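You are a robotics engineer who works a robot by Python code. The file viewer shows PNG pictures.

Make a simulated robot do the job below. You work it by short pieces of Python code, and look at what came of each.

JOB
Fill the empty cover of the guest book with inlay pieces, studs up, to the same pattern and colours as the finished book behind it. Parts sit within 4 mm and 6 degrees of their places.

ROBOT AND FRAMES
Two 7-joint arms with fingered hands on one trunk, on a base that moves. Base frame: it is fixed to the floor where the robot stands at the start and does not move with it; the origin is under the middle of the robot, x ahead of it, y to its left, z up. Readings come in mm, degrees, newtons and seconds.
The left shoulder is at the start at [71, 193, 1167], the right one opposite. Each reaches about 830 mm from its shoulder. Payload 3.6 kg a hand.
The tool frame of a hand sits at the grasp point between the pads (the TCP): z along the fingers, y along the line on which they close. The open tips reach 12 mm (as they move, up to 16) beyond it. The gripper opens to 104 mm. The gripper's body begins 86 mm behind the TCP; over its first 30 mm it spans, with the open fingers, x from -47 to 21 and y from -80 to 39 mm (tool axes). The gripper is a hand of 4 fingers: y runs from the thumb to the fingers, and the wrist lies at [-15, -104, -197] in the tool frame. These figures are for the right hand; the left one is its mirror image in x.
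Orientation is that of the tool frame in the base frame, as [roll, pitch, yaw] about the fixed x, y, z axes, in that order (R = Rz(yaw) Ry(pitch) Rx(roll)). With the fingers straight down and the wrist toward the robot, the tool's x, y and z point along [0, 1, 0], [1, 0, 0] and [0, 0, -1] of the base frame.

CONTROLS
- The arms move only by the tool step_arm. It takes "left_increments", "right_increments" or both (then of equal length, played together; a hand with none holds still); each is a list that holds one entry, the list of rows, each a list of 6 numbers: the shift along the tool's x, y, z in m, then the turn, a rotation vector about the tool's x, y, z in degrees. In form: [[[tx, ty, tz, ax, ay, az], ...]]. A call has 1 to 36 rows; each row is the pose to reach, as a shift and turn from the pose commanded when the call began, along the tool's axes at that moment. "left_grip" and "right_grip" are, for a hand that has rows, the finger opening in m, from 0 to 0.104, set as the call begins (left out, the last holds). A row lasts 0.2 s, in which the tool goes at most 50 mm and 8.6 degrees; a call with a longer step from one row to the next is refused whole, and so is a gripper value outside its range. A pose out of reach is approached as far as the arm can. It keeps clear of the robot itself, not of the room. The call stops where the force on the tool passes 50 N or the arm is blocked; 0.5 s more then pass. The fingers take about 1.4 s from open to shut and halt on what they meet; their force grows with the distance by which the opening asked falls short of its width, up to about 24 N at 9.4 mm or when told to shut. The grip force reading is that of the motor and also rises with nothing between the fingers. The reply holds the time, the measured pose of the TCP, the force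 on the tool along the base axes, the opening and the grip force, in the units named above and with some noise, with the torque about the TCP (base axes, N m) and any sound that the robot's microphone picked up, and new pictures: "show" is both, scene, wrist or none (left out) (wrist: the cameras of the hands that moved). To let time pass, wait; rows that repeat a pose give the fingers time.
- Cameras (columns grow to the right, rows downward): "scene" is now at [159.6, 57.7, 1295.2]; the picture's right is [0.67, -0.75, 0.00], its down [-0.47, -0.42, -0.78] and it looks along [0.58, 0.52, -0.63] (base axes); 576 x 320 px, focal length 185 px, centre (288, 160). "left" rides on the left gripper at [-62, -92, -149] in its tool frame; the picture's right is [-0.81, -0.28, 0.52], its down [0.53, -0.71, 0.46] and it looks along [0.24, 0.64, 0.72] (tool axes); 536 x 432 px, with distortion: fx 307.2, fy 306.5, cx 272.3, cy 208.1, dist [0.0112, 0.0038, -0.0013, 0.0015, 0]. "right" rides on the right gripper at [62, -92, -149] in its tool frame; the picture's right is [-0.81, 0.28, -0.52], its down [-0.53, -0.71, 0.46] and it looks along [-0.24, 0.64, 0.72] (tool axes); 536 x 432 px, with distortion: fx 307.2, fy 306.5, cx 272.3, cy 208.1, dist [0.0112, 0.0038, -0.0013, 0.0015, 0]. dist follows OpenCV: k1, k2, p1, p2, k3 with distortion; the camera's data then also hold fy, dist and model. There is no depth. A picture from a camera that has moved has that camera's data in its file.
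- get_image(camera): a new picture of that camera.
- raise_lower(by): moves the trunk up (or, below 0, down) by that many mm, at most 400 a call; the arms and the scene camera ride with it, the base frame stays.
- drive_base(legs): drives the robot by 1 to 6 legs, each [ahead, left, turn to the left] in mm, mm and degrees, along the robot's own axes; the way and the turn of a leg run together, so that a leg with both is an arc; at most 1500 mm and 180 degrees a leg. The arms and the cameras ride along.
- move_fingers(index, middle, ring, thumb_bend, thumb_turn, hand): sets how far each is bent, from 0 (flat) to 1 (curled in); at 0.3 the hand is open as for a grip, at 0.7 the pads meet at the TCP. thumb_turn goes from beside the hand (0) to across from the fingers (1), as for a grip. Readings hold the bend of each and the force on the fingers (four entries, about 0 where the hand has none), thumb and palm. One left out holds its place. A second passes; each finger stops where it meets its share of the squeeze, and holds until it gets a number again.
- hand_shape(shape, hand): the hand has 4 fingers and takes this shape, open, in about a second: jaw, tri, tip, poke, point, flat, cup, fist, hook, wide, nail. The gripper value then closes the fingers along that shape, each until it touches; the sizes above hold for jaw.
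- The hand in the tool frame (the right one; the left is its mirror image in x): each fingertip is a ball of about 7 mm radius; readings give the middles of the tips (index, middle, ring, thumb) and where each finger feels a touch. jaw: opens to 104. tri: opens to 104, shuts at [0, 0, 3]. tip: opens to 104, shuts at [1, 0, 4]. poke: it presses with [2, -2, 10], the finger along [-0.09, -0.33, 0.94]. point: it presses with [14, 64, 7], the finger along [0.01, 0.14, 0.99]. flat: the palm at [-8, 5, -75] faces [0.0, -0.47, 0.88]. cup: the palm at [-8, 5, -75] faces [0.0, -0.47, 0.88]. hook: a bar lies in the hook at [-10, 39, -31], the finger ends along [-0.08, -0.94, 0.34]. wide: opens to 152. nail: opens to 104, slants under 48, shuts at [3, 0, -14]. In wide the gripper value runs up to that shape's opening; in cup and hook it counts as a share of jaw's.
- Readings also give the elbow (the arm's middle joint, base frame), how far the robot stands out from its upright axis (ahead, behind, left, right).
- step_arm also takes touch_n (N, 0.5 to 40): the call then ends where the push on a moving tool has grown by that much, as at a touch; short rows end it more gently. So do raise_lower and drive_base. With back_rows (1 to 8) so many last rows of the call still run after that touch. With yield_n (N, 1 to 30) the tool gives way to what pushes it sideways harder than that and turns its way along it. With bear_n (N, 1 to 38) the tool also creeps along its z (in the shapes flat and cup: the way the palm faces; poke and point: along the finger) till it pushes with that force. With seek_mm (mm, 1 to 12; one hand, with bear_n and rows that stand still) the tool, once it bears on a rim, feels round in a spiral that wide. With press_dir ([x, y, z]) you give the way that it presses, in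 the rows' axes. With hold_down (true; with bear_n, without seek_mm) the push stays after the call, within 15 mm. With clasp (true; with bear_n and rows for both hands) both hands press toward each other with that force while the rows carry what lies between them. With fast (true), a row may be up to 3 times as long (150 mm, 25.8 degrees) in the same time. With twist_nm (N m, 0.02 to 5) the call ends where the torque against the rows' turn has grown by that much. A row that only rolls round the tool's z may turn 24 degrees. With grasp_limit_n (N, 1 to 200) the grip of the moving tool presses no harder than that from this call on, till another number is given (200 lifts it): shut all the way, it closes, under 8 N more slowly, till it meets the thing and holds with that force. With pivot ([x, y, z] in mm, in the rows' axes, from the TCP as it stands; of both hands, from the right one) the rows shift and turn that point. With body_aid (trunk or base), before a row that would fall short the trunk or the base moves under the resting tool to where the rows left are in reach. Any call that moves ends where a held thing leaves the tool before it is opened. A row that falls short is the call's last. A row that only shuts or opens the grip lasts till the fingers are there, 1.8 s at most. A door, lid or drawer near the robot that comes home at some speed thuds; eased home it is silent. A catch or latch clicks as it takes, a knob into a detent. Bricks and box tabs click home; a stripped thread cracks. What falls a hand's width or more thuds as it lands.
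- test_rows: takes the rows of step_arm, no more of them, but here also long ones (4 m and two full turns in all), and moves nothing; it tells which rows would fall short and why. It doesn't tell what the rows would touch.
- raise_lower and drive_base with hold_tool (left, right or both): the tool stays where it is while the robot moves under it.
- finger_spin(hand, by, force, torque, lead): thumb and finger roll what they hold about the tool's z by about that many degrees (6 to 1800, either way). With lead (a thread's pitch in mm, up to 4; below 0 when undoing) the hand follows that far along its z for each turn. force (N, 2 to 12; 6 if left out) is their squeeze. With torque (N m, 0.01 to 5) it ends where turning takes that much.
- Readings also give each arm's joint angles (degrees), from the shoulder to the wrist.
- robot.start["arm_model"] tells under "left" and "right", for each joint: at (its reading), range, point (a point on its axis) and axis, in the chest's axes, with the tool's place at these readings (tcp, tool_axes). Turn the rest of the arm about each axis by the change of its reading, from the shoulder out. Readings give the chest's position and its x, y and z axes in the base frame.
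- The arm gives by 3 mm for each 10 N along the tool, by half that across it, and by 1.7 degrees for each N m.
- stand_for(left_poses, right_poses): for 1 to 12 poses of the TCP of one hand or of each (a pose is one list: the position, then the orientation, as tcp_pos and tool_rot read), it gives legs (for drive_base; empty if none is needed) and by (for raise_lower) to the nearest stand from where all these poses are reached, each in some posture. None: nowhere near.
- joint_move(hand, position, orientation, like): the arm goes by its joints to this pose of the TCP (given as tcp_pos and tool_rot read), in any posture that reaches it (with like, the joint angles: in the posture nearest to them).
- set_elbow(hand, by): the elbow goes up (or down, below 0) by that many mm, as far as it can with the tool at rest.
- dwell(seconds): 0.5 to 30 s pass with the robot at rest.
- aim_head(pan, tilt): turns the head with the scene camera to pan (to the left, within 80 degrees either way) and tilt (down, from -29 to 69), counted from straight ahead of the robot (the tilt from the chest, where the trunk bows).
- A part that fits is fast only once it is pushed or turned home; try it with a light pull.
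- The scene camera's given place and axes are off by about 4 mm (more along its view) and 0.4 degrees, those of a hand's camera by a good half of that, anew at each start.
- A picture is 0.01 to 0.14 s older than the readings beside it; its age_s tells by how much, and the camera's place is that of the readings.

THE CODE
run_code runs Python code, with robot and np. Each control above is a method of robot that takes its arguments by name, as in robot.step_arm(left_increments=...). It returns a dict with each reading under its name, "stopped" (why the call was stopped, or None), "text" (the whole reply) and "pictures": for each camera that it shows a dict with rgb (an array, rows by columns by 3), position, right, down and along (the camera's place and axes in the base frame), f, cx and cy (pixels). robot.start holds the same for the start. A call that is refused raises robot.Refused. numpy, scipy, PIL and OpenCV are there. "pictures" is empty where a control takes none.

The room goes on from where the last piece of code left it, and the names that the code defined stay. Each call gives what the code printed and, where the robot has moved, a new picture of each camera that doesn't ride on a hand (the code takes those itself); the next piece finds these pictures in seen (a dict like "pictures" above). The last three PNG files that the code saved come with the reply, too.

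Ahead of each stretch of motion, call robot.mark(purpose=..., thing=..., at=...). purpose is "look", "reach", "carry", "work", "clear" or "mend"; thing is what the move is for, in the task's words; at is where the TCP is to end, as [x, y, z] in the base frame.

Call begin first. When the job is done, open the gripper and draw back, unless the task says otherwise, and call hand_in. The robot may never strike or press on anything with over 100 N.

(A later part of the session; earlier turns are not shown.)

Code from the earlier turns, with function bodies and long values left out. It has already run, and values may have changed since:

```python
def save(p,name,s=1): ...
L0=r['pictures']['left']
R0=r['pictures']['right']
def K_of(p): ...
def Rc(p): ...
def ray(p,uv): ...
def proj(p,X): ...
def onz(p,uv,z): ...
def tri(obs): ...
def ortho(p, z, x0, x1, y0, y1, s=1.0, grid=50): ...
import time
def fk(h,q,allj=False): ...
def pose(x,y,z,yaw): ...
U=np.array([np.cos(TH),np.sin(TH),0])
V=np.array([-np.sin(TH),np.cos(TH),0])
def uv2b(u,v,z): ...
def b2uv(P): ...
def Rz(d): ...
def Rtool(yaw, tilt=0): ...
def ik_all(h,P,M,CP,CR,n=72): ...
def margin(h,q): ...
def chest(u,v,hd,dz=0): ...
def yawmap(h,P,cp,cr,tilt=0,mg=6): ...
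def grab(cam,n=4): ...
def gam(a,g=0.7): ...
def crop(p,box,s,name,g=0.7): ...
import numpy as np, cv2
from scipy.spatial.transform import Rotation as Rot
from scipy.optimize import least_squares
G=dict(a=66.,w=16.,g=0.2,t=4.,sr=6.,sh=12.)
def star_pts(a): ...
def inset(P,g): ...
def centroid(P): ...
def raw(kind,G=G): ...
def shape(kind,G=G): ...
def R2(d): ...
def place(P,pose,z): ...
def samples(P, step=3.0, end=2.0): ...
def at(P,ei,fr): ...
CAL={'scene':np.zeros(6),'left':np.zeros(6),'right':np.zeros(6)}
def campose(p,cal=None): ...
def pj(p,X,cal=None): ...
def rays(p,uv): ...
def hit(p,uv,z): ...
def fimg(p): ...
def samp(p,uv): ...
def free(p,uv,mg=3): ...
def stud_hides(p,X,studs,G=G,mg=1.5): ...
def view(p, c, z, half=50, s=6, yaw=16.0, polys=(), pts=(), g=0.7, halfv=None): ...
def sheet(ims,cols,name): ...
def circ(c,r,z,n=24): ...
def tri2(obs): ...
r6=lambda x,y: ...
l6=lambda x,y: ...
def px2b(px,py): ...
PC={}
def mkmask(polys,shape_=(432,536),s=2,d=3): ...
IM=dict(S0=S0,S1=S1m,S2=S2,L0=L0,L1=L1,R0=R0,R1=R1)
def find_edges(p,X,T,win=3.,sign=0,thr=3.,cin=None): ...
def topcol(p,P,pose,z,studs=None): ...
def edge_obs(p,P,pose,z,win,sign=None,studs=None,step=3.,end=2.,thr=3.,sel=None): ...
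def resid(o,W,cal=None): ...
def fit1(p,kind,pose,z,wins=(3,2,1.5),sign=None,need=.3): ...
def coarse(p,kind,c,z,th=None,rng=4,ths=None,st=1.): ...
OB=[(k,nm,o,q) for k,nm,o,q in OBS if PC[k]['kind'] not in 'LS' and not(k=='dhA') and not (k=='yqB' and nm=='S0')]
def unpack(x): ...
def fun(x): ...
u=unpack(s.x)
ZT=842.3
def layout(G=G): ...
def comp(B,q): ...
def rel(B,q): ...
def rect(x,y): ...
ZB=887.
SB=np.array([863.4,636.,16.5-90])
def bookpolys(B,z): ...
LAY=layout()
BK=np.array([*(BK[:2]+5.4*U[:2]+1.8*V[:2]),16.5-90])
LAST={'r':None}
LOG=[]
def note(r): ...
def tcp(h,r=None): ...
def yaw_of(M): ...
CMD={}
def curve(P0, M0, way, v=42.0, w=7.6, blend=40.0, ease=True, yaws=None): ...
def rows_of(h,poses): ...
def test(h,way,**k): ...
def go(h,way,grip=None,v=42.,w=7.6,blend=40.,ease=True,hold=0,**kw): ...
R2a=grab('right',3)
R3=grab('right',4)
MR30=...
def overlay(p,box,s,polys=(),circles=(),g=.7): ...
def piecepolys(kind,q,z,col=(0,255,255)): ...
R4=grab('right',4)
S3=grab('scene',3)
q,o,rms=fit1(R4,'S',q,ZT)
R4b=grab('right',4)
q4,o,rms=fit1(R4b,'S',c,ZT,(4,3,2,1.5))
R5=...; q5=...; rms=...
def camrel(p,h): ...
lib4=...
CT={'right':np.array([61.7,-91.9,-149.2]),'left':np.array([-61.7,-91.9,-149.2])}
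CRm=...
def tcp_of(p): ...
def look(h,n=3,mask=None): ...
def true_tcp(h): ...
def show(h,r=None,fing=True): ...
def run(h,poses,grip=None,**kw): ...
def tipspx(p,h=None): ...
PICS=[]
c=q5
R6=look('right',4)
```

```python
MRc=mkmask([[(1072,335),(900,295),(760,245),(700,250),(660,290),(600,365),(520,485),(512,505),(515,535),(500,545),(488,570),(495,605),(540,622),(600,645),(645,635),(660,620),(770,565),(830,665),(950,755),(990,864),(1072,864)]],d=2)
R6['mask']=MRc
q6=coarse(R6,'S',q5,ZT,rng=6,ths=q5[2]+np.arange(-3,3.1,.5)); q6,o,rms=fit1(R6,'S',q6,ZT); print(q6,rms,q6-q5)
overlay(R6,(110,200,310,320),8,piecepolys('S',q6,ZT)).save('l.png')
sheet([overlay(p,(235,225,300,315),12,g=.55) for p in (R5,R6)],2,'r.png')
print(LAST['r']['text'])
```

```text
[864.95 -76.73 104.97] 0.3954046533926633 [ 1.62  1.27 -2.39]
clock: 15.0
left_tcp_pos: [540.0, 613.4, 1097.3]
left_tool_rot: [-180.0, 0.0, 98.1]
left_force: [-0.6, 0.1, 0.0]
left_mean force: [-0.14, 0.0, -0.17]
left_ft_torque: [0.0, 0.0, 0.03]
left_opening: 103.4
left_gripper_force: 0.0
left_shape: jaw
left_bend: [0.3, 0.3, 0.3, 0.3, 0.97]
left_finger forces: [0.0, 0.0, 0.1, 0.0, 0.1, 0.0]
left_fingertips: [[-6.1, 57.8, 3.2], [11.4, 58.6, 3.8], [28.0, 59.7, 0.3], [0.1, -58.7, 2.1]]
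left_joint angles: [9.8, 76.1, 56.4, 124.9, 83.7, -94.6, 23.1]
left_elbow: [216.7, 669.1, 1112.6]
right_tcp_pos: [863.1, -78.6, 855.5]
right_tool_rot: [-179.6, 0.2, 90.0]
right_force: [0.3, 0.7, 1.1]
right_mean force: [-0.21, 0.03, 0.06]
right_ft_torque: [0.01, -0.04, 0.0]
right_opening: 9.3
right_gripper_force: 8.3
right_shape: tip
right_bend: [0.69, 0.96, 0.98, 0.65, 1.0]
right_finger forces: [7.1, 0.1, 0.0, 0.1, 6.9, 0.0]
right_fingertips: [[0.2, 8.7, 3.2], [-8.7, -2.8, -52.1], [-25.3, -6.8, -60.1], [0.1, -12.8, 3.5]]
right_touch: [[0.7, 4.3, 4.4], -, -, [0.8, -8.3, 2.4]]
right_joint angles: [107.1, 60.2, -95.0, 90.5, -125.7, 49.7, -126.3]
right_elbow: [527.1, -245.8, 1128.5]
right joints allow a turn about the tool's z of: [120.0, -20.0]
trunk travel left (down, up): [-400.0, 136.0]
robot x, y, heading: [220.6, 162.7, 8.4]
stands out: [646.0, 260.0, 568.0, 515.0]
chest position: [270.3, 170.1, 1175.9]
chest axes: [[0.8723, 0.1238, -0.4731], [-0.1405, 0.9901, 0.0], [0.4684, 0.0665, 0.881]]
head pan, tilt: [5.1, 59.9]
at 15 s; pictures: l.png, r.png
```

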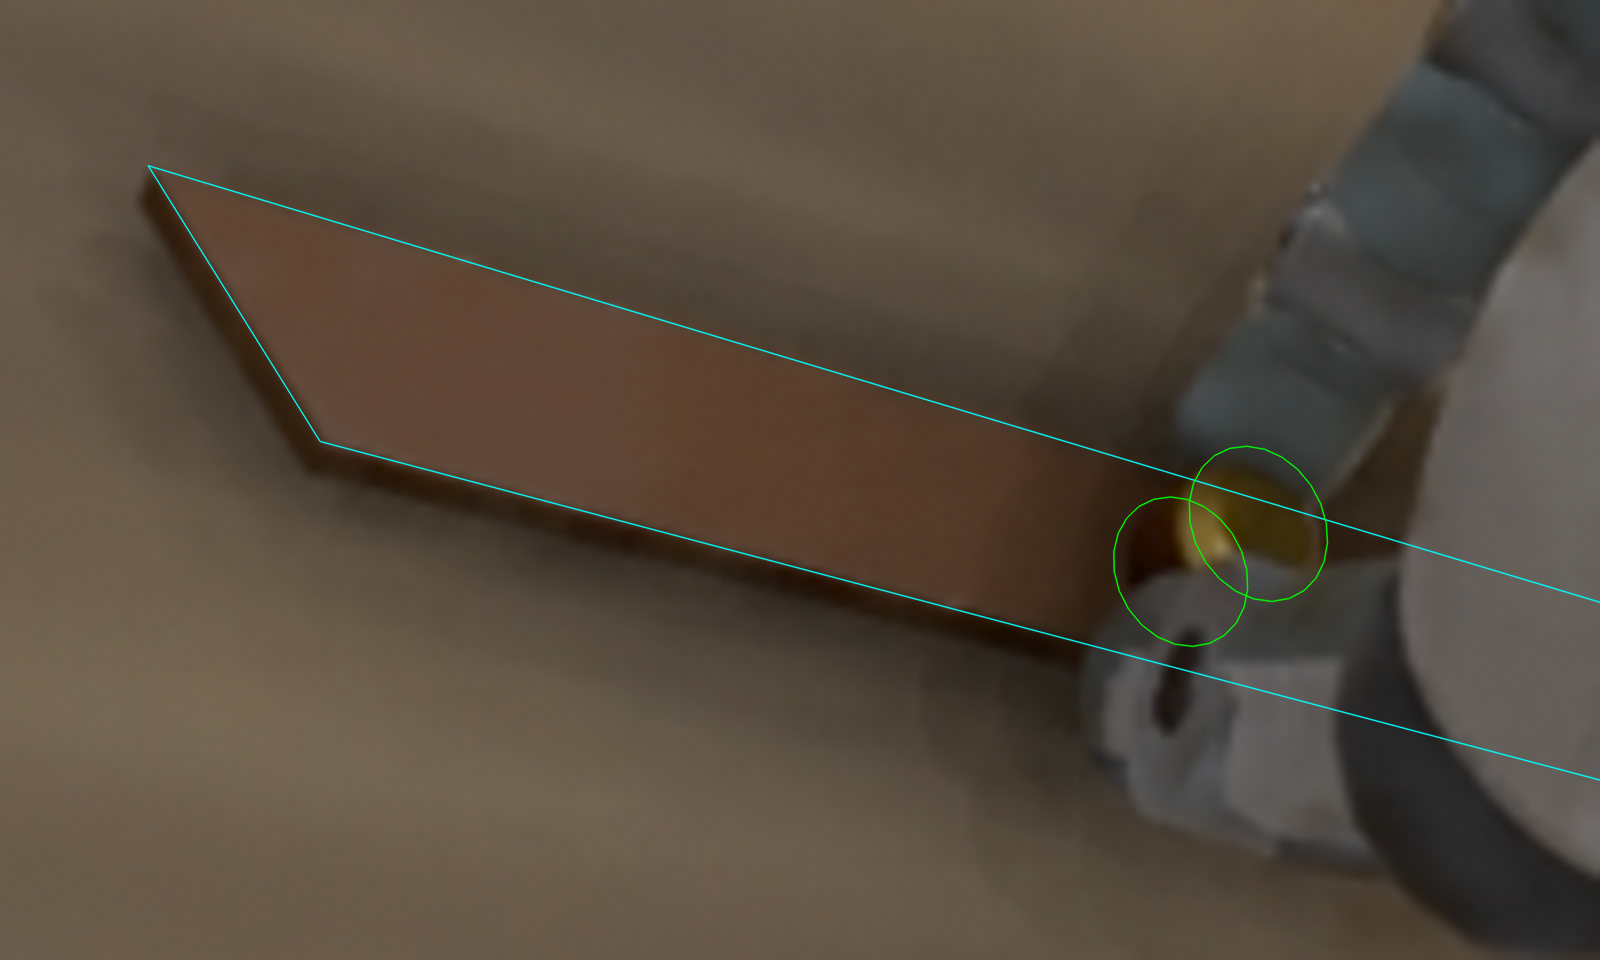

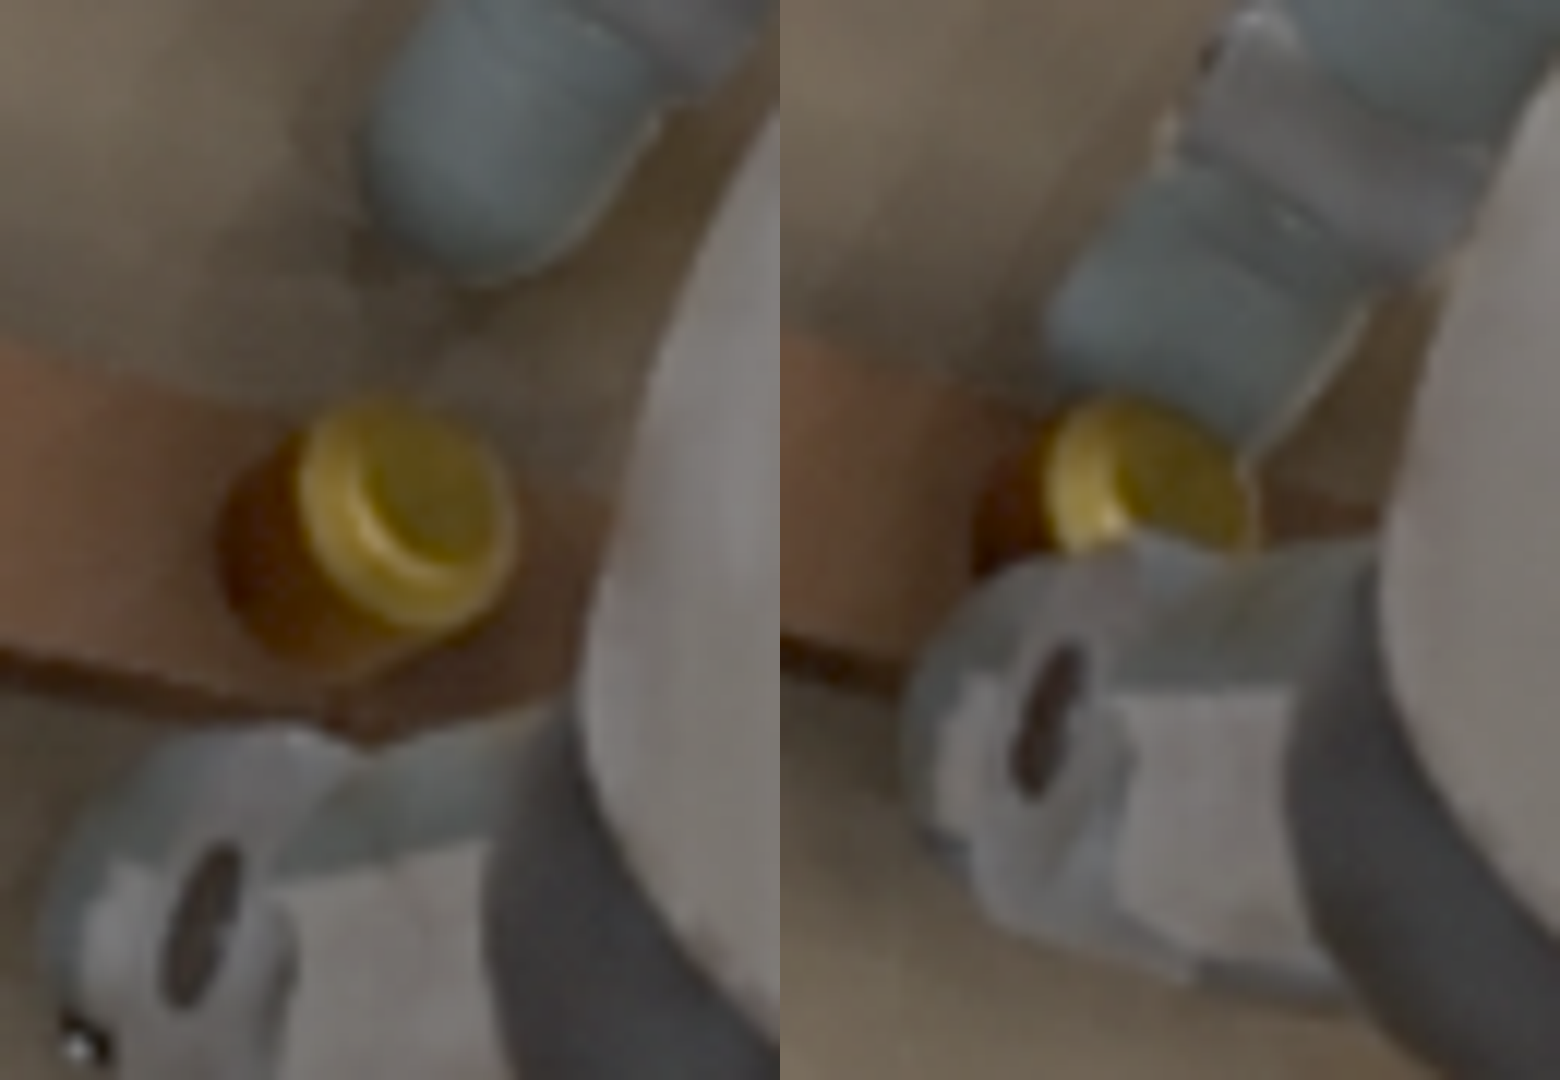

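```python
def W6(P,x,z0=0.,piv=8.):
    # x: pivot position (on the stud axis, piv above the plate top), yaw, tilt rotvec (base x, y)
    R=Rot.from_rotvec([x[4],x[5],0],degrees=True).as_matrix()@Rz(x[3])
    P3=np.c_[P,np.full(len(P),z0-piv)] if np.shape(P)[1]==2 else np.array(P)-[0,0,piv]
    return P3@R.T+x[:3]
def edges3(p,W,P,win,cin,step=2.,end=1.5):
    ei,fr=samples(P,step,end); X=at(W,ei,fr); T=W[(ei+1)%len(W)]-W[ei]; T/=np.linalg.norm(T,axis=1)[:,None]
    uv,n,ok,g=find_edges(p,X,T,win,0,3.,cin); return dict(p=p,ei=ei[ok],fr=fr[ok],uv=uv[ok],n=n[ok],g=g[ok],tot=len(ei))
P=shape('S')
for p,q0,top in ((R5,q5,(235+440/12-.5,225+490/12-.5)),(R6,q6,(235+405/12-.5,225+485/12-.5))):
    o=edge_obs(p,P,q0,ZT,2,None,[(*q0[:2],ZT)])
    f=lambda x:np.r_[resid(o,W6(P,x))/.4,(pj(p,W6([[0,0,12.]],x)[0])-top)/.3,(x[2]-ZT-8)/.5]
    s=least_squares(f,[*q0[:2],ZT+8,q0[2],0,0],loss='soft_l1'); print(s.x,np.sqrt(np.mean(s.fun**2)),np.sqrt(np.diag(np.linalg.inv(s.jac.T@s.jac))))
    print(Rz(-q0[2])@[s.x[4],s.x[5],0])
overlay(R6,(110,200,310,320),8,[(W6(P,s.x),(0,255,255)),(W6(P,s.x,-4),(255,255,0)),(W6(circ((0,0),6,0),s.x),(0,255,0)),(W6(circ((0,0),4,12),s.x),(0,255,0))]).save('l.png')
```

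```text
[863.27 -78.06 850.68 108.02   1.16   1.06] 0.856035341007128 [0.28 0.14 0.51 0.79 1.49 1.42]
[ 0.67 -1.42  0.  ]
[864.85 -76.84 850.91 106.88   3.64   1.53] 0.8854960037227471 [0.29 0.16 0.63 0.77 1.45 1.24]
[ 0.54 -3.91  0.  ]
at 15 s; pictures: l.png
```

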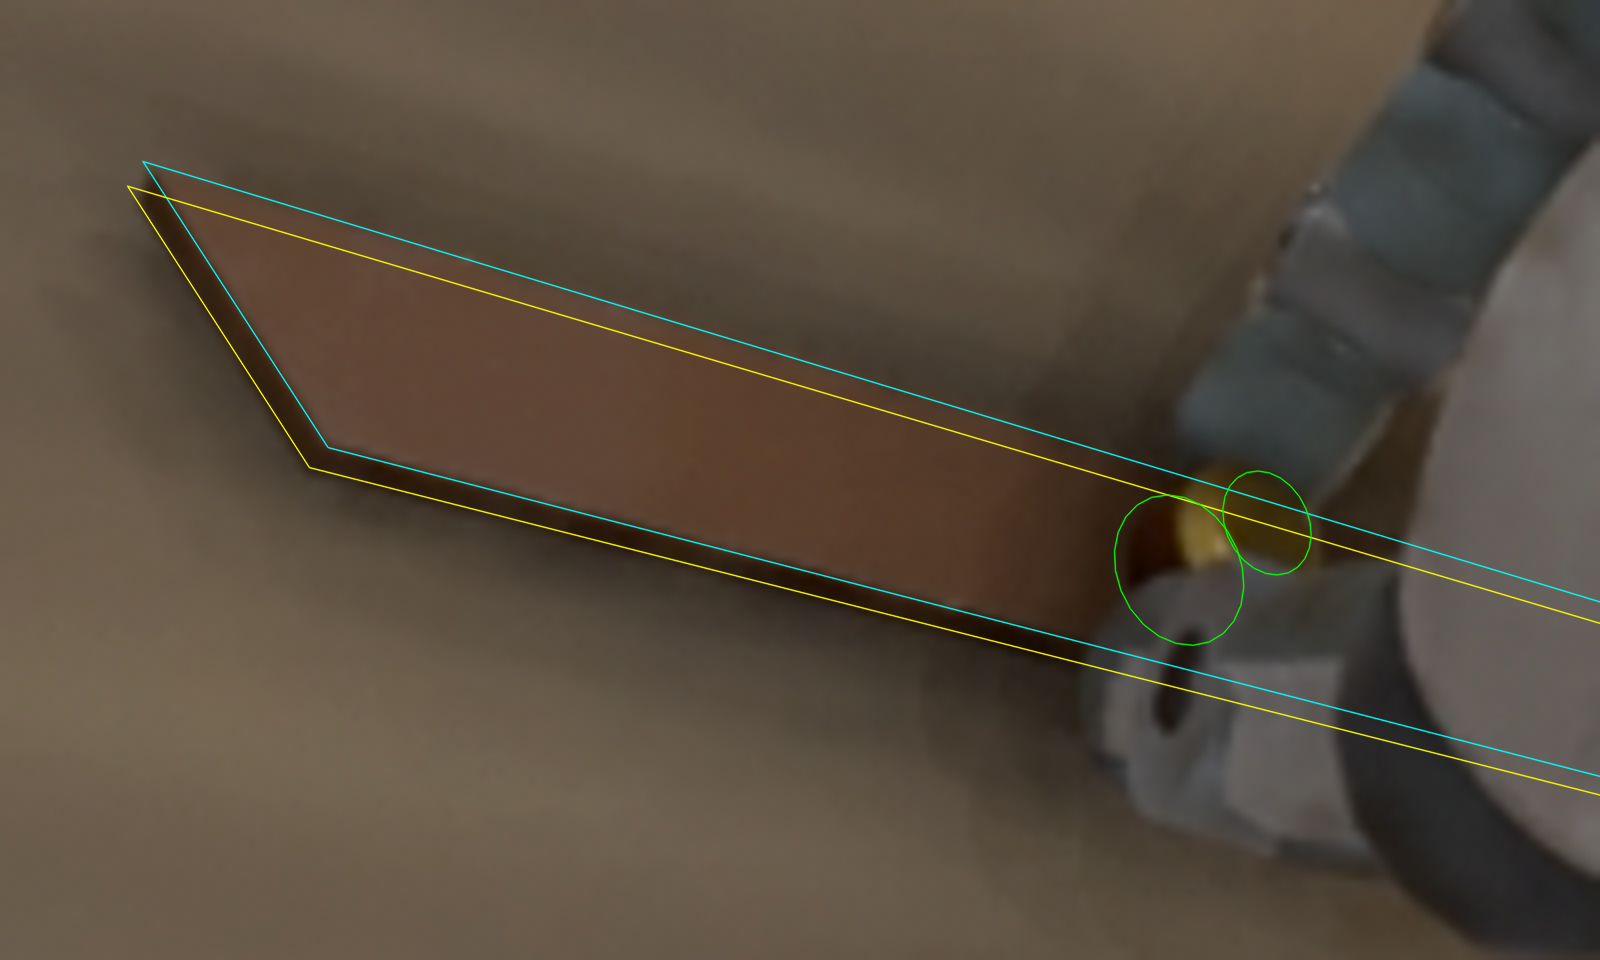

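```python
t=comp(BK,LAY['stripL'][1]); P0=CMD['right'][0]
hv=np.array([t[0],t[1],918])-4*V
robot.mark(purpose='carry',thing='short border strip',at=[t[0],t[1],901.5])
way=[(P0+[0,0,45],Rtool(0)),(P0*[.8,.8,0]+hv*[.2,.2,0]+[0,0,945],Rtool(15)),(hv+[8,-8,27],Rtool(88)),(hv,Rtool(90.5))]
test('right',way,v=36,w=7)
go('right',way,v=36,w=7)
R7=look('right',4,MRc); save(R7,'r.png',2)
sheet([overlay(p,(110,200,310,320),6) for p in (R6,R7)],1,'l.png')
```

```text
test 17 every row is in reach
right fingertips at the last pose, as now bent (base frame): [[563.0, 286.0, 913.0], [573.0, 275.0, 969.0], [589.0, 271.0, 977.0], [564.0, 264.0, 914.0]]
right t 18.9  pos [562.61 278.31 916.94] yaw 90.6 err [-0.87  0.2  -1.06] [ 0.12 -0.04  0.06] rd [ 0.19  0.09 -0.34] F [0.7, -0.5, -0.7] open 9.3 grip 8.1
   q [112.8, 31.2, -95.1, 125.1, -107.8, 50.1, -164.4] elbow [612.1, -116.2, 1135.6] ff [6.9, 6.7] tips [[0.2, 8.7, 3.2], [0.1, -12.8, 3.5]]
   >> right joints allow a turn about the tool's z of: [340.0, 0.0]
at 19 s; pictures: scene, r.png, l.png
```

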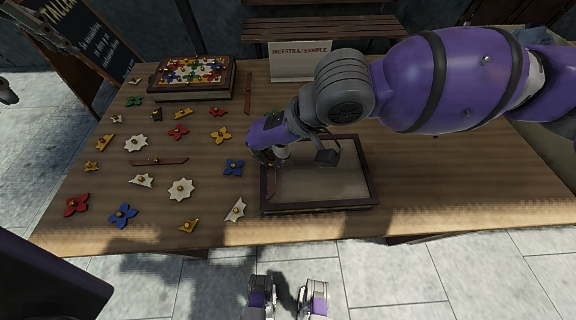

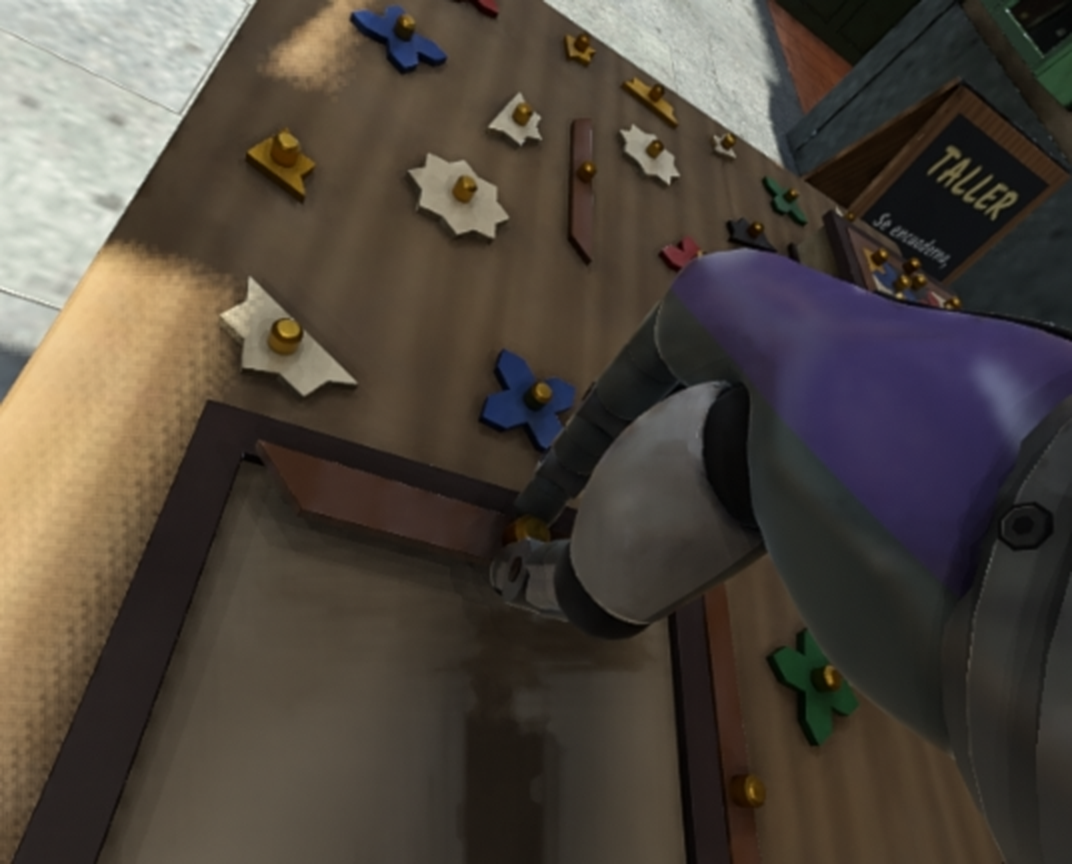

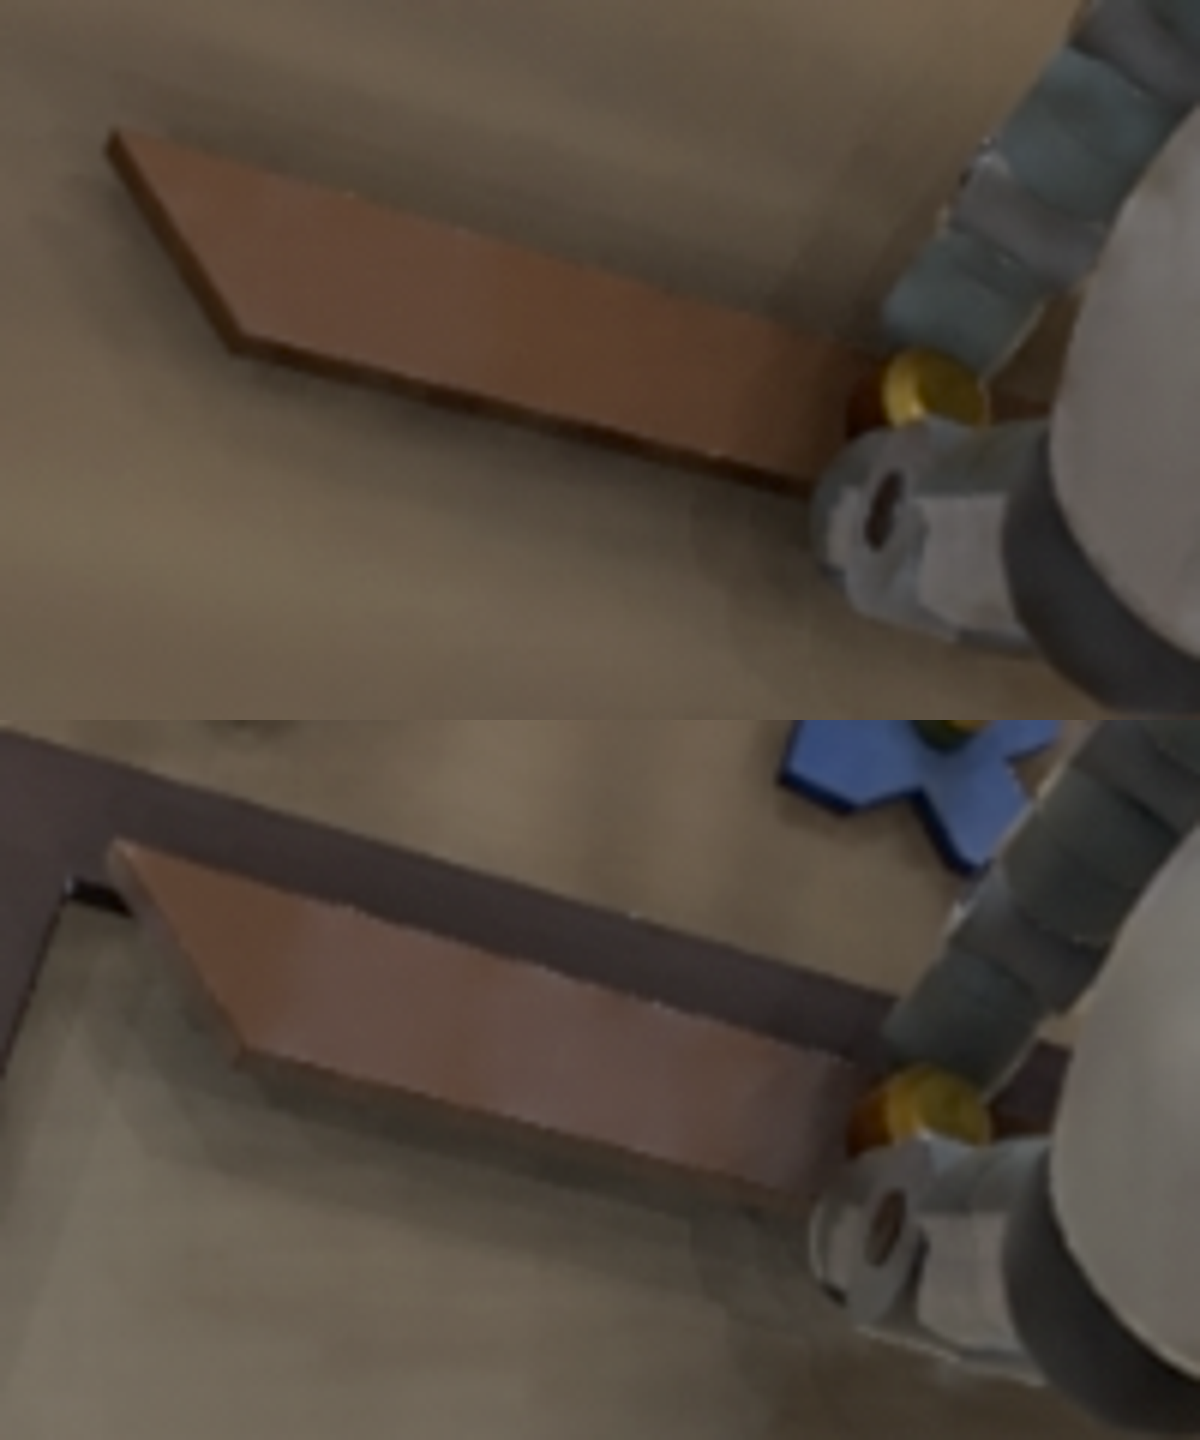

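```python
lib5=r'''
def solve(par,blocks,iters=8,fixed=(),verbose=False):
    names=[n for n in par if n not in fixed]; idx={};i=0
    for n in names: par[n]=np.atleast_1d(np.array(par[n],float)); idx[n]=slice(i,i+len(par[n])); i+=len(par[n])
    for it in range(iters):
        H=np.eye(i)*1e-6;g=np.zeros(i);cost=[]
        for f,ns,rob in blocks:
            a=[np.atleast_1d(np.array(par[n],float)) for n in ns]; r=f(*a); J=[];cols=[]
            if len(r)==0: continue
            for j,n in enumerate(ns):
                if n in fixed: continue
                for k in range(len(a[j])):
                    a[j][k]+=1e-3; J.append((f(*a)-r)/1e-3); a[j][k]-=1e-3; cols.append(idx[n].start+k)
            if not cols: continue
            J=np.array(J).T; w=1/(1+(r/1.5)**2) if rob else np.ones(len(r))
            H[np.ix_(cols,cols)]+=J.T@(J*w[:,None]); g[cols]+=J.T@(w*r); cost.append(r)
        dx=-np.linalg.solve(H,g)
        for n in names: par[n]=par[n]+dx[idx[n]]
        if verbose: print(it,np.sqrt(np.mean(np.concatenate(cost)**2)),np.abs(dx).max())
        if np.abs(dx).max()<.01: break
    C=np.sqrt(np.diag(np.linalg.inv(H))); return {n:C[idx[n]] for n in names}
def prior(n,mu,sd): return (lambda x,mu=np.array(mu,float),sd=np.array(sd,float):(x-mu)/sd,[n],False)
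def polymask(p,Ws,d=2):
    m=np.zeros(p['rgb'].shape[:2],'u1')
    for W in Ws: cv2.fillPoly(m,[np.round(pj(p,W)).astype(np.int32)],1)
    return cv2.dilate(m,np.ones((2*d+1,2*d+1),'u1'))>0
def rim_obs(p,B,zb,dims,win=3.,extra=None,inner=(0,1,2,3),studs=None,step=4.):
    # dims: inner x, inner y, rim width, depth.  Returns edge observations with a level flag
    out=[]; R,o=campose(p)
    for which,P in (('in',rect(dims[0],dims[1])),('out',rect(dims[0]+dims[2],dims[1]+dims[2]))):
        ei,fr=samples(P,step,4.); W=place(P,B,zb); X=at(W,ei,fr); T=W[(ei+1)%4]-W[ei]; T/=np.linalg.norm(T,axis=1)[:,None]
        N=np.c_[T[:,1],-T[:,0]]; side=((o-X)[:,:2]*N).sum(1)
        low=(side<0) if which=='in' else np.zeros(len(X),bool)
        X[low,2]-=dims[3]
        uv,n,ok,g=find_edges(p,X,T,win,-1 if which=='in' else 1,4.)
        if which=='out': ok&=side<-5
        else: ok&=np.isin(ei,inner)
        if extra is not None: i=np.clip(np.round(uv).astype(int),0,[extra.shape[1]-1,extra.shape[0]-1]); ok&=~extra[i[:,1],i[:,0]]
        if studs is not None and len(studs): ok&=~stud_hides(p,X,studs)
        out.append(dict(p=p,ei=ei[ok],fr=fr[ok],uv=uv[ok],n=n[ok],low=low[ok],which=which))
    return out
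def rim_res(o,B,zb,dims,cal=None,pre=None):
    e=0 if o['which']=='in' else dims[2]
    X=at(place(rect(dims[0]+e,dims[1]+e),B,zb),o['ei'],o['fr']); X[o['low'],2]-=dims[3]
    if pre is not None: X=pre(X)
    if len(X)==0: return np.zeros(0)
    return ((pj(o['p'],X,cal)-o['uv'])*o['n']).sum(1)
'''
open('lib5.py','w').write(lib5); exec(lib5)
DIM=np.array([112.6,80.4,15.,4.])
def held_in_tool(p,q,z):   # piece frame in the tool frame
    P,M=tcp_of(p); return M.T@(np.array([q[0],q[1],z])-P), M.T@Rz(q[2])
H6=held_in_tool(R6,q6,ZT); print(H6[0])
P,M=tcp_of(R7); Wh=np.c_[shape('S'),np.zeros(4)]@(M@H6[1]).T+P+M@H6[0]
ex=polymask(R7,[Wh,Wh-[0,0,4]],4)
IM['R7']=R7; IM['S3']=S3; S3['mask']=mkmask([[(395,60),(576,10),(576,140),(395,108)]],(320,576),1,1)
OB2=[(k,nm,o) for k,nm,o,q in OB]
ims=[]
for k,d in PC.items():
    if k in('ssB','dhA') or d['kind'] in 'LS': continue
    for nm in ('R7','S3'):
        p=IM[nm]
        if free(p,pj(p,place(shape(d['kind']),d['pose'],ZT))).mean()<.7: continue
        q=coarse(p,d['kind'],d['pose'],ZT,rng=10 if nm=='R7' else 2,ths=[d['pose'][2]]); q,o,rms=fit1(p,d['kind'],q,ZT,(2,1.5,1.5) if nm=='R7' else (1.2,1,1))
        if q is None: continue
        OB2.append((k,nm,o))
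        if nm=='R7': print(k,q-d['pose'],round(rms,2)); ims.append(view(p,q,ZT,42,2.5,polys=[(place(shape(d['kind']),q,ZT),(0,255,255))]))
sheet(ims,7,'s.png')
RO=[]
for nm in ('R7','R1','S2','S3','R0','L0','S0','S1'):
    p=IM[nm]; B=BK.copy()
    for win in ((6,3,2) if nm[0]!='S' else (2,1.5,1.2)):
        os_=rim_obs(p,B,ZB,DIM,win,ex if nm=='R7' else None)
        par={'B':B}; solve(par,[(lambda B,o=o:rim_res(o,B,ZB,DIM)/.5,['B'],True) for o in os_]); B=par['B']
    print(nm,B,[(len(o['ei']),np.round(np.sqrt(np.mean(rim_res(o,B,ZB,DIM)**2)),2)) for o in os_]); RO+=[(nm,o) for o in os_]
    if nm=='R7': view(p,B,ZB,105,5,halfv=140,polys=[(place(rect(*DIM[:2]),B,ZB),(0,255,255)),(place(rect(*(DIM[:2]+DIM[2])),B,ZB),(0,255,255))],pts=[(hit(p,o['uv'],ZB),(255,0,0)) for o in os_]).save('l.png')
```

```text
[ 0.45  2.08 14.46]
wqB [-4.64 -9.42  5.64] 0.7
gcA [-5.55 -5.68 -1.95] 0.59
wqA [-2.7   9.65  0.38] 0.26
gcB [-3.14  4.96  0.22] 0.23
yhA [-2.5   9.27 -0.43] 0.3
wsB [-2.8   8.24  0.39] 0.29
yqB [-3.52  8.6   0.97] 0.23
whB [-3.37  6.51  0.13] 0.33
wsA [-3.15  5.7  -0.09] 0.24
bcA [-3.47  6.26  1.05] 0.29
yqA [-3.64  4.94 -0.99] 0.5
whA [-3.08  4.75 -0.02] 0.29
R7 [590.35 183.   -73.41] [(41, np.float64(1.07)), (59, np.float64(0.92))]
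R1 [592.57 180.55 -73.07] [(75, np.float64(0.75)), (60, np.float64(0.55))]
S2 [591.85 179.94 -73.09] [(184, np.float64(0.27)), (149, np.float64(0.42))]
S3 [591.95 179.99 -73.16] [(184, np.float64(0.26)), (149, np.float64(0.41))]
R0 [592.78 181.5  -73.31] [(182, np.float64(0.36)), (135, np.float64(0.88))]
L0 [592.19 183.12 -73.3 ] [(157, np.float64(0.16)), (89, np.float64(1.2))]
S0 [593.14 181.57 -73.22] [(184, np.float64(0.14)), (151, np.float64(0.29))]
S1 [592.54 179.45 -73.14] [(131, np.float64(0.16)), (93, np.float64(0.21))]
at 19 s; pictures: s.png, l.png
```

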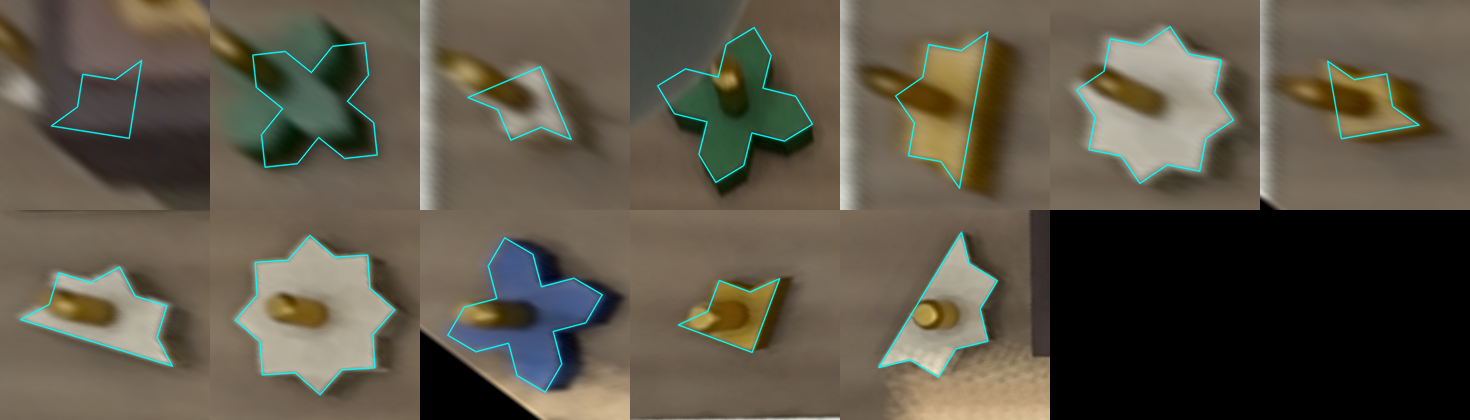

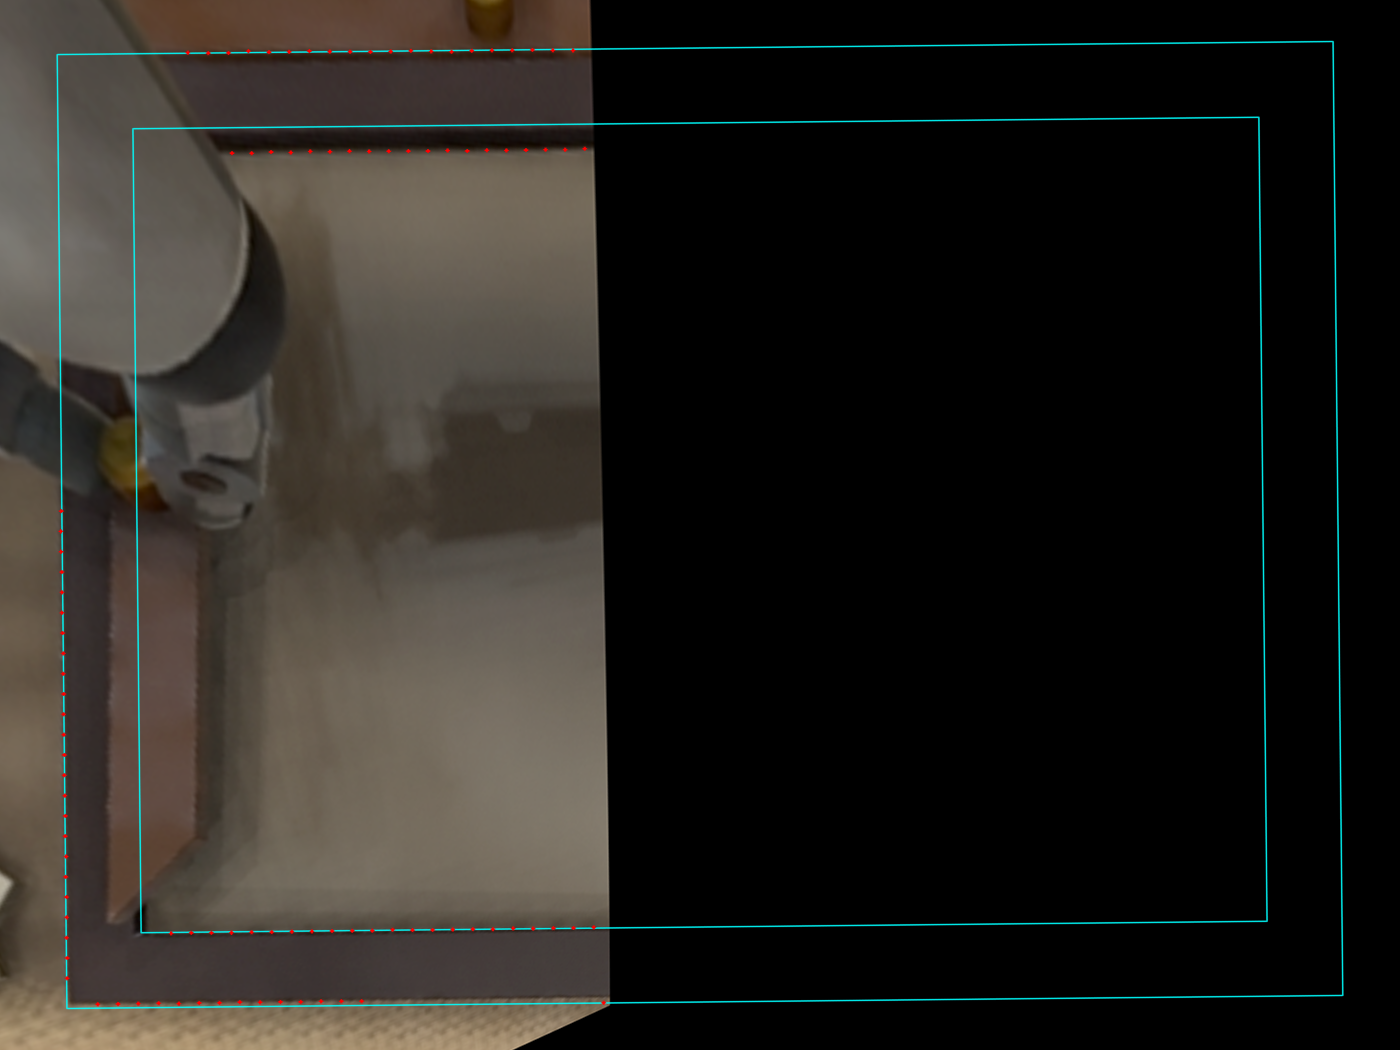

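```python
OB2=[(k,nm,o) for k,nm,o in OB2 if not(nm=='R7' and k in('wqB','gcA'))]
OLD=('S0','S1','L0','R0')
for nm,p in dict(R4=R4,R4b=R4b,R5=R5).items():
    IM[nm]=p; qq,o,rms=fit1(p,'S',q5,ZT,(4,3,2,1.5)); OB2.append(('ssB',nm,o))
# sample book
SO=[]
for nm in ('R1','L1'):
    p=IM[nm]; B=SB+np.array([*(3.5*U[:2]-1*V[:2]),0])
    for win in (3,2,1.5):
        studs=[(*comp(B,q_)[:2],ZB) for k,q_,c in LAY.values()]; os_=[]
        for n,(k,q_,c) in LAY.items():
            if k in 'LS': continue
            if k!='c' and c=='d': continue
            g0=dict(G,g=0.); P=shape(k,g0)
            o=edge_obs(p,P,comp(B,q_),ZB,win,0,studs)
            if k!='c':
                keep=np.isin(o['ei'],{'h':[8],'q':[0,5],'s':[]}[k])
                for f_ in ('ei','fr','uv','n'): o[f_]=o[f_][keep]
            if len(o['ei']): os_.append((n,o))
        par={'B':B}; solve(par,[(lambda B,n=n,o=o:resid(o,place(shape(LAY[n][0],g0),comp(B,LAY[n][1]),ZB))/.5,['B'],True) for n,o in os_]); B=par['B']
    print(nm,B); SO+=[(nm,n,o) for n,o in os_]
SB=B
par=dict(zt=ZT,zb=ZB,geo=[64.4,16.,.2],dim=DIM,BK=BK,SB=SB,base=u['base'],**{'cal'+c:CAL[c] for c in CAL},**{'bias'+c:0. for c in CAL},**{'im'+n:np.zeros(6) for n in IM},**{k:PC[k]['pose'] for k in {k for k,_,_ in OB2}})
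par['ssB']=q5.copy()
def Gg(geo,g=None): return dict(G,a=geo[0],w=geo[1],g=geo[2] if g is None else g)
def prebase(nm,base):
    def f(W):
        if nm in OLD: W=W.copy(); W[:,:2]=(W[:,:2]-[600,400])@R2(base[2]).T+[600,400]+base[:2]
        return W
    return f
def mkblocks():
    bl=[]
    for k,nm,o in OB2:
        c=o['p']['cam']
        bl.append((lambda ps,zt,geo,cal,im,base,bias,k=k,nm=nm,o=o:(resid(o,prebase(nm,base)(place(shape(PC[k]['kind'],Gg(geo)),ps,zt[0])),cal+im)+bias[0]*(PC[k].get('col',k[0]) in 'wy'))/.7,[k,'zt','geo','cal'+c,'im'+nm,'base','bias'+c],True))
    for nm,o in RO:
        c=o['p']['cam']
        bl.append((lambda B,zb,dim,cal,im,base,nm=nm,o=o:rim_res(o,B,zb[0],dim,cal+im,prebase(nm,base))/1.0,['BK','zb','dim','cal'+c,'im'+nm,'base'],True))
    for nm,n,o in SO:
        c=o['p']['cam']
        bl.append((lambda B,zb,geo,cal,im,n=n,o=o:resid(o,place(shape(LAY[n][0],Gg(geo,0.)),comp(B,layout(Gg(geo))[n][1]),zb[0]),cal+im)/.7,['SB','zb','geo','cal'+c,'im'+nm],True))
    bl+=[prior('calscene',0,[3,3,5,.3,.3,.3]),prior('calleft',0,[1.7,1.7,2.7,.17,.17,.17]),prior('calright',0,[1.7,1.7,2.7,.17,.17,.17]),prior('geo',[64,16,.2],[3,2,.15])]
    bl+=[prior('im'+n,0,[.3,.3,.3,.06,.06,.06]) for n in IM]
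    return bl
t0=time.time(); sd=solve(par,mkblocks(),6,verbose=True); print(time.time()-t0)
for n in par:
    if n not in PC: print(n,par[n],sd[n] if not n.startswith('im') else '')
```

```text
R1 [865.61 635.51 -73.24]
L1 [865.46 635.79 -73.12]
0 1.209315560102377 5.287732797059837
1 0.3492478755806014 0.6040629898398047
2 0.3432498521882636 0.13992977907485882
3 0.34370662391961304 0.03993442018611729
4 0.34394791871041214 0.015061299471338106
5 0.34404259255706665 0.005663801662256278
12.027914762496948
zt [843.39] [1.46]
zb [886.68] [1.45]
geo [64.23 15.56  0.08] [0.17 0.12 0.04]
dim [112.03  80.36  14.     4.87] [0.22 0.19 0.13 0.23]
BK [589.09 181.1  -73.26] [0.38 0.42 0.1 ]
SB [860.27 634.52 -73.22] [1.12 1.06 0.13]
base [0.22 0.92 0.02] [0.63 0.59 0.05]
calscene [-2.99  3.12  0.12  0.6  -0.02 -0.13] [0.59 0.87 1.05 0.05 0.07 0.08]
calleft [ 1.12 -0.52 -2.36 -0.18  0.07 -0.1 ] [0.82 0.86 1.1  0.08 0.08 0.08]
calright [-2.35  1.97  0.02 -0.16  0.05 -0.01] [0.77 0.6  0.97 0.06 0.07 0.07]
biasscene [0.12] [0.02]
biasleft [0.22] [0.05]
biasright [0.09] [0.05]
imS0 [-0.1  -0.11  0.18  0.01 -0.01  0.02] 
imS1 [-0.06  0.07 -0.09  0.01 -0.02 -0.02] 
imS2 [ 0.04  0.04 -0.07  0.01  0.01 -0.01] 
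imL0 [ 0.07 -0.08 -0.1   0.03 -0.01 -0.05] 
imL1 [-0.03  0.07  0.07 -0.05  0.02  0.04] 
imR0 [0.13 0.04 0.04 0.02 0.05 0.  ] 
imR1 [-0.26 -0.07  0.12 -0.02 -0.04 -0.02] 
imR7 [ 0.07  0.08 -0.18 -0.02 -0.    0.02] 
imS3 [ 0.09  0.03 -0.03 -0.01  0.01  0.  ] 
imR4 [ 0.03  0.21 -0.04 -0.02 -0.   -0.  ] 
imR4b [ 0.16 -0.21  0.14  0.03  0.02  0.  ] 
imR5 [-0.21  0.01 -0.09 -0.   -0.03  0.  ]
at 19 s; pictures: none, as the robot has not moved
```

```python
def adopt():
    global ZT,ZB,DIM,BK,SB,LAY
    ZT=par['zt'][0];ZB=par['zb'][0];DIM=par['dim'].copy();BK=par['BK'].copy();SB=par['SB'].copy()
    G.update(a=par['geo'][0],w=par['geo'][1],g=max(par['geo'][2],.05)); LAY=layout()
    for c in CAL: CAL[c]=par['cal'+c].copy()
    for k in PC:
        if k in par: PC[k]['pose']=par[k].copy()
adopt()
def fitrim(p,B,ex=None,wins=(4,2.5,2),**k):
    B=np.array(B,float)
    for win in wins:
        os_=rim_obs(p,B,ZB,DIM,win,ex,**k); pr={'B':B}
        solve(pr,[(lambda B,o=o:rim_res(o,B,ZB,DIM)/.6,['B'],True) for o in os_]+[prior('B',BK,[3,3,.5])]); B=pr['B']
    return B,os_
q6=fit1(R6,'S',q6,ZT)[0]; H6=held_in_tool(R6,q6,ZT); print('in tool',H6[0],q6)
def held(p,kind,Hh,wins=(3,2,1.5)):
    P,M=tcp_of(p); X=P+M@Hh[0]; Mm=M@Hh[1]; q=np.array([X[0],X[1],np.degrees(np.arctan2(Mm[1,0],Mm[0,0]))])
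    q2,o,rms=fit1(p,kind,q,X[2],wins,need=.15); return (q2,X[2],o,rms,q)
q7,z7,o,rms,qp=held(R7,'S',H6); B7,_=fitrim(R7,BK,ex); print(q7,z7,rms,qp,B7,'rel',rel(B7,q7),LAY['stripL'])
tgt=comp(B7,np.array(LAY['stripL'][1])+[3,0,0]); P,M=tcp_of(R7)
go('right',[(np.r_[P[:2]+tgt[:2]-q7[:2],908.5],Rtool(90.6))],v=8)
R8=look('right',4,MRc)
q8,z8,o,rms,qp=held(R8,'S',H6); Wh=place(shape('S'),q8,z8); B8,_=fitrim(R8,BK,polymask(R8,[Wh,Wh-[0,0,4]],4)); print(q8,z8,rms,qp,B8,'rel',rel(B8,q8))
overlay(R8,(90,180,330,320),7,[(Wh,(0,255,255)),(place(rect(*DIM[:2]),B8,ZB),(255,255,0))]).save('r.png')
S4=grab('scene',3); crop(S4,(240,120,340,220),10,'s.png')
```

```text
Traceback (most recent call last):
  File "code30", line 16, in <module>
    q6=fit1(R6,'S',q6,ZT)[0]; H6=held_in_tool(R6,q6,ZT); print('in tool',H6[0],q6)
                                 ~~~~~~~~~~~~^^^^^^^^^^
  File "code28", line 53, in held_in_tool
    P,M=tcp_of(p); return M.T@(np.array([q[0],q[1],z])-P), M.T@Rz(q[2])
                                         ~^^^
TypeError: 'NoneType' object is not subscriptable
at 19 s; pictures: none, as the robot has not moved
```

```python
q6=coarse(R6,'S',par['ssB'],ZT,rng=5,ths=par['ssB'][2]+np.arange(-4,2,.5))
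q6=fit1(R6,'S',q6,ZT)[0]; H6=held_in_tool(R6,q6,ZT); print('in tool',H6[0],q6,par['ssB'])
def held(p,kind,Hh,wins=(3,2,1.5)):
    P,M=tcp_of(p); X=P+M@Hh[0]; Mm=M@Hh[1]; q=np.array([X[0],X[1],np.degrees(np.arctan2(Mm[1,0],Mm[0,0]))])
    q2,o,rms=fit1(p,kind,q,X[2],wins,need=.15); return (q2,X[2],o,rms,q)
q7,z7,o,rms,qp=held(R7,'S',H6); B7,_=fitrim(R7,BK,ex); print(q7,z7,rms,qp,B7,'rel',rel(B7,q7),LAY['stripL'])
tgt=comp(B7,np.array(LAY['stripL'][1])+[3,0,0]); P,M=tcp_of(R7)
assert np.linalg.norm(tgt[:2]-q7[:2])<8
go('right',[(np.r_[P[:2]+tgt[:2]-q7[:2],908.5],Rtool(90.6))],v=8)
R8=look('right',4,MRc)
q8,z8,o,rms,qp=held(R8,'S',H6); Wh=place(shape('S'),q8,z8); B8,_=fitrim(R8,BK,polymask(R8,[Wh,Wh-[0,0,4]],4)); print(q8,z8,rms,qp,B8,'rel',rel(B8,q8))
overlay(R8,(90,180,330,320),7,[(Wh,(0,255,255)),(place(rect(*DIM[:2]),B8,ZB),(255,255,0))]).save('r.png')
S4=grab('scene',3); crop(S4,(240,120,340,220),10,'s.png')
```

```text
in tool [ 1.55 -2.02 13.4 ] [860.85 -75.63 104.85] [859.03 -76.57 107.24]
[ 561.36  276.95 -164.51] 903.5331897935406 0.28700452972924373 [ 561.09  276.3  -164.59] [589.06 181.19 -73.29] rel [-99.68   1.   -91.22] ('S', (np.float64(-104.11654199353333), 0, -90), 'b')
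right t 19.7  pos [561.36 278.98 909.43] yaw 90.5 err [ 0.12 -0.43  0.93] [ 0.07  0.07 -0.13] rd [ 0.64 -0.08 -0.23] F [0.2, 0.0, -0.5] open 9.3 grip 7.9
   q [111.7, 31.0, -95.7, 124.9, -109.4, 49.7, -164.0] elbow [611.7, -110.7, 1130.9] ff [6.8, 6.8] tips [[0.2, 8.7, 3.2], [0.1, -12.8, 3.5]]
   >> right joints allow a turn about the tool's z of: [340.0, 0.0]
[ 560.01  277.58 -164.68] 896.0315711290473 0.2817971155961082 [ 559.81  276.96 -164.67] [588.49 181.38 -73.3 ] rel [-100.33    0.36  -91.38]
at 20 s; pictures: scene, r.png, s.png
```

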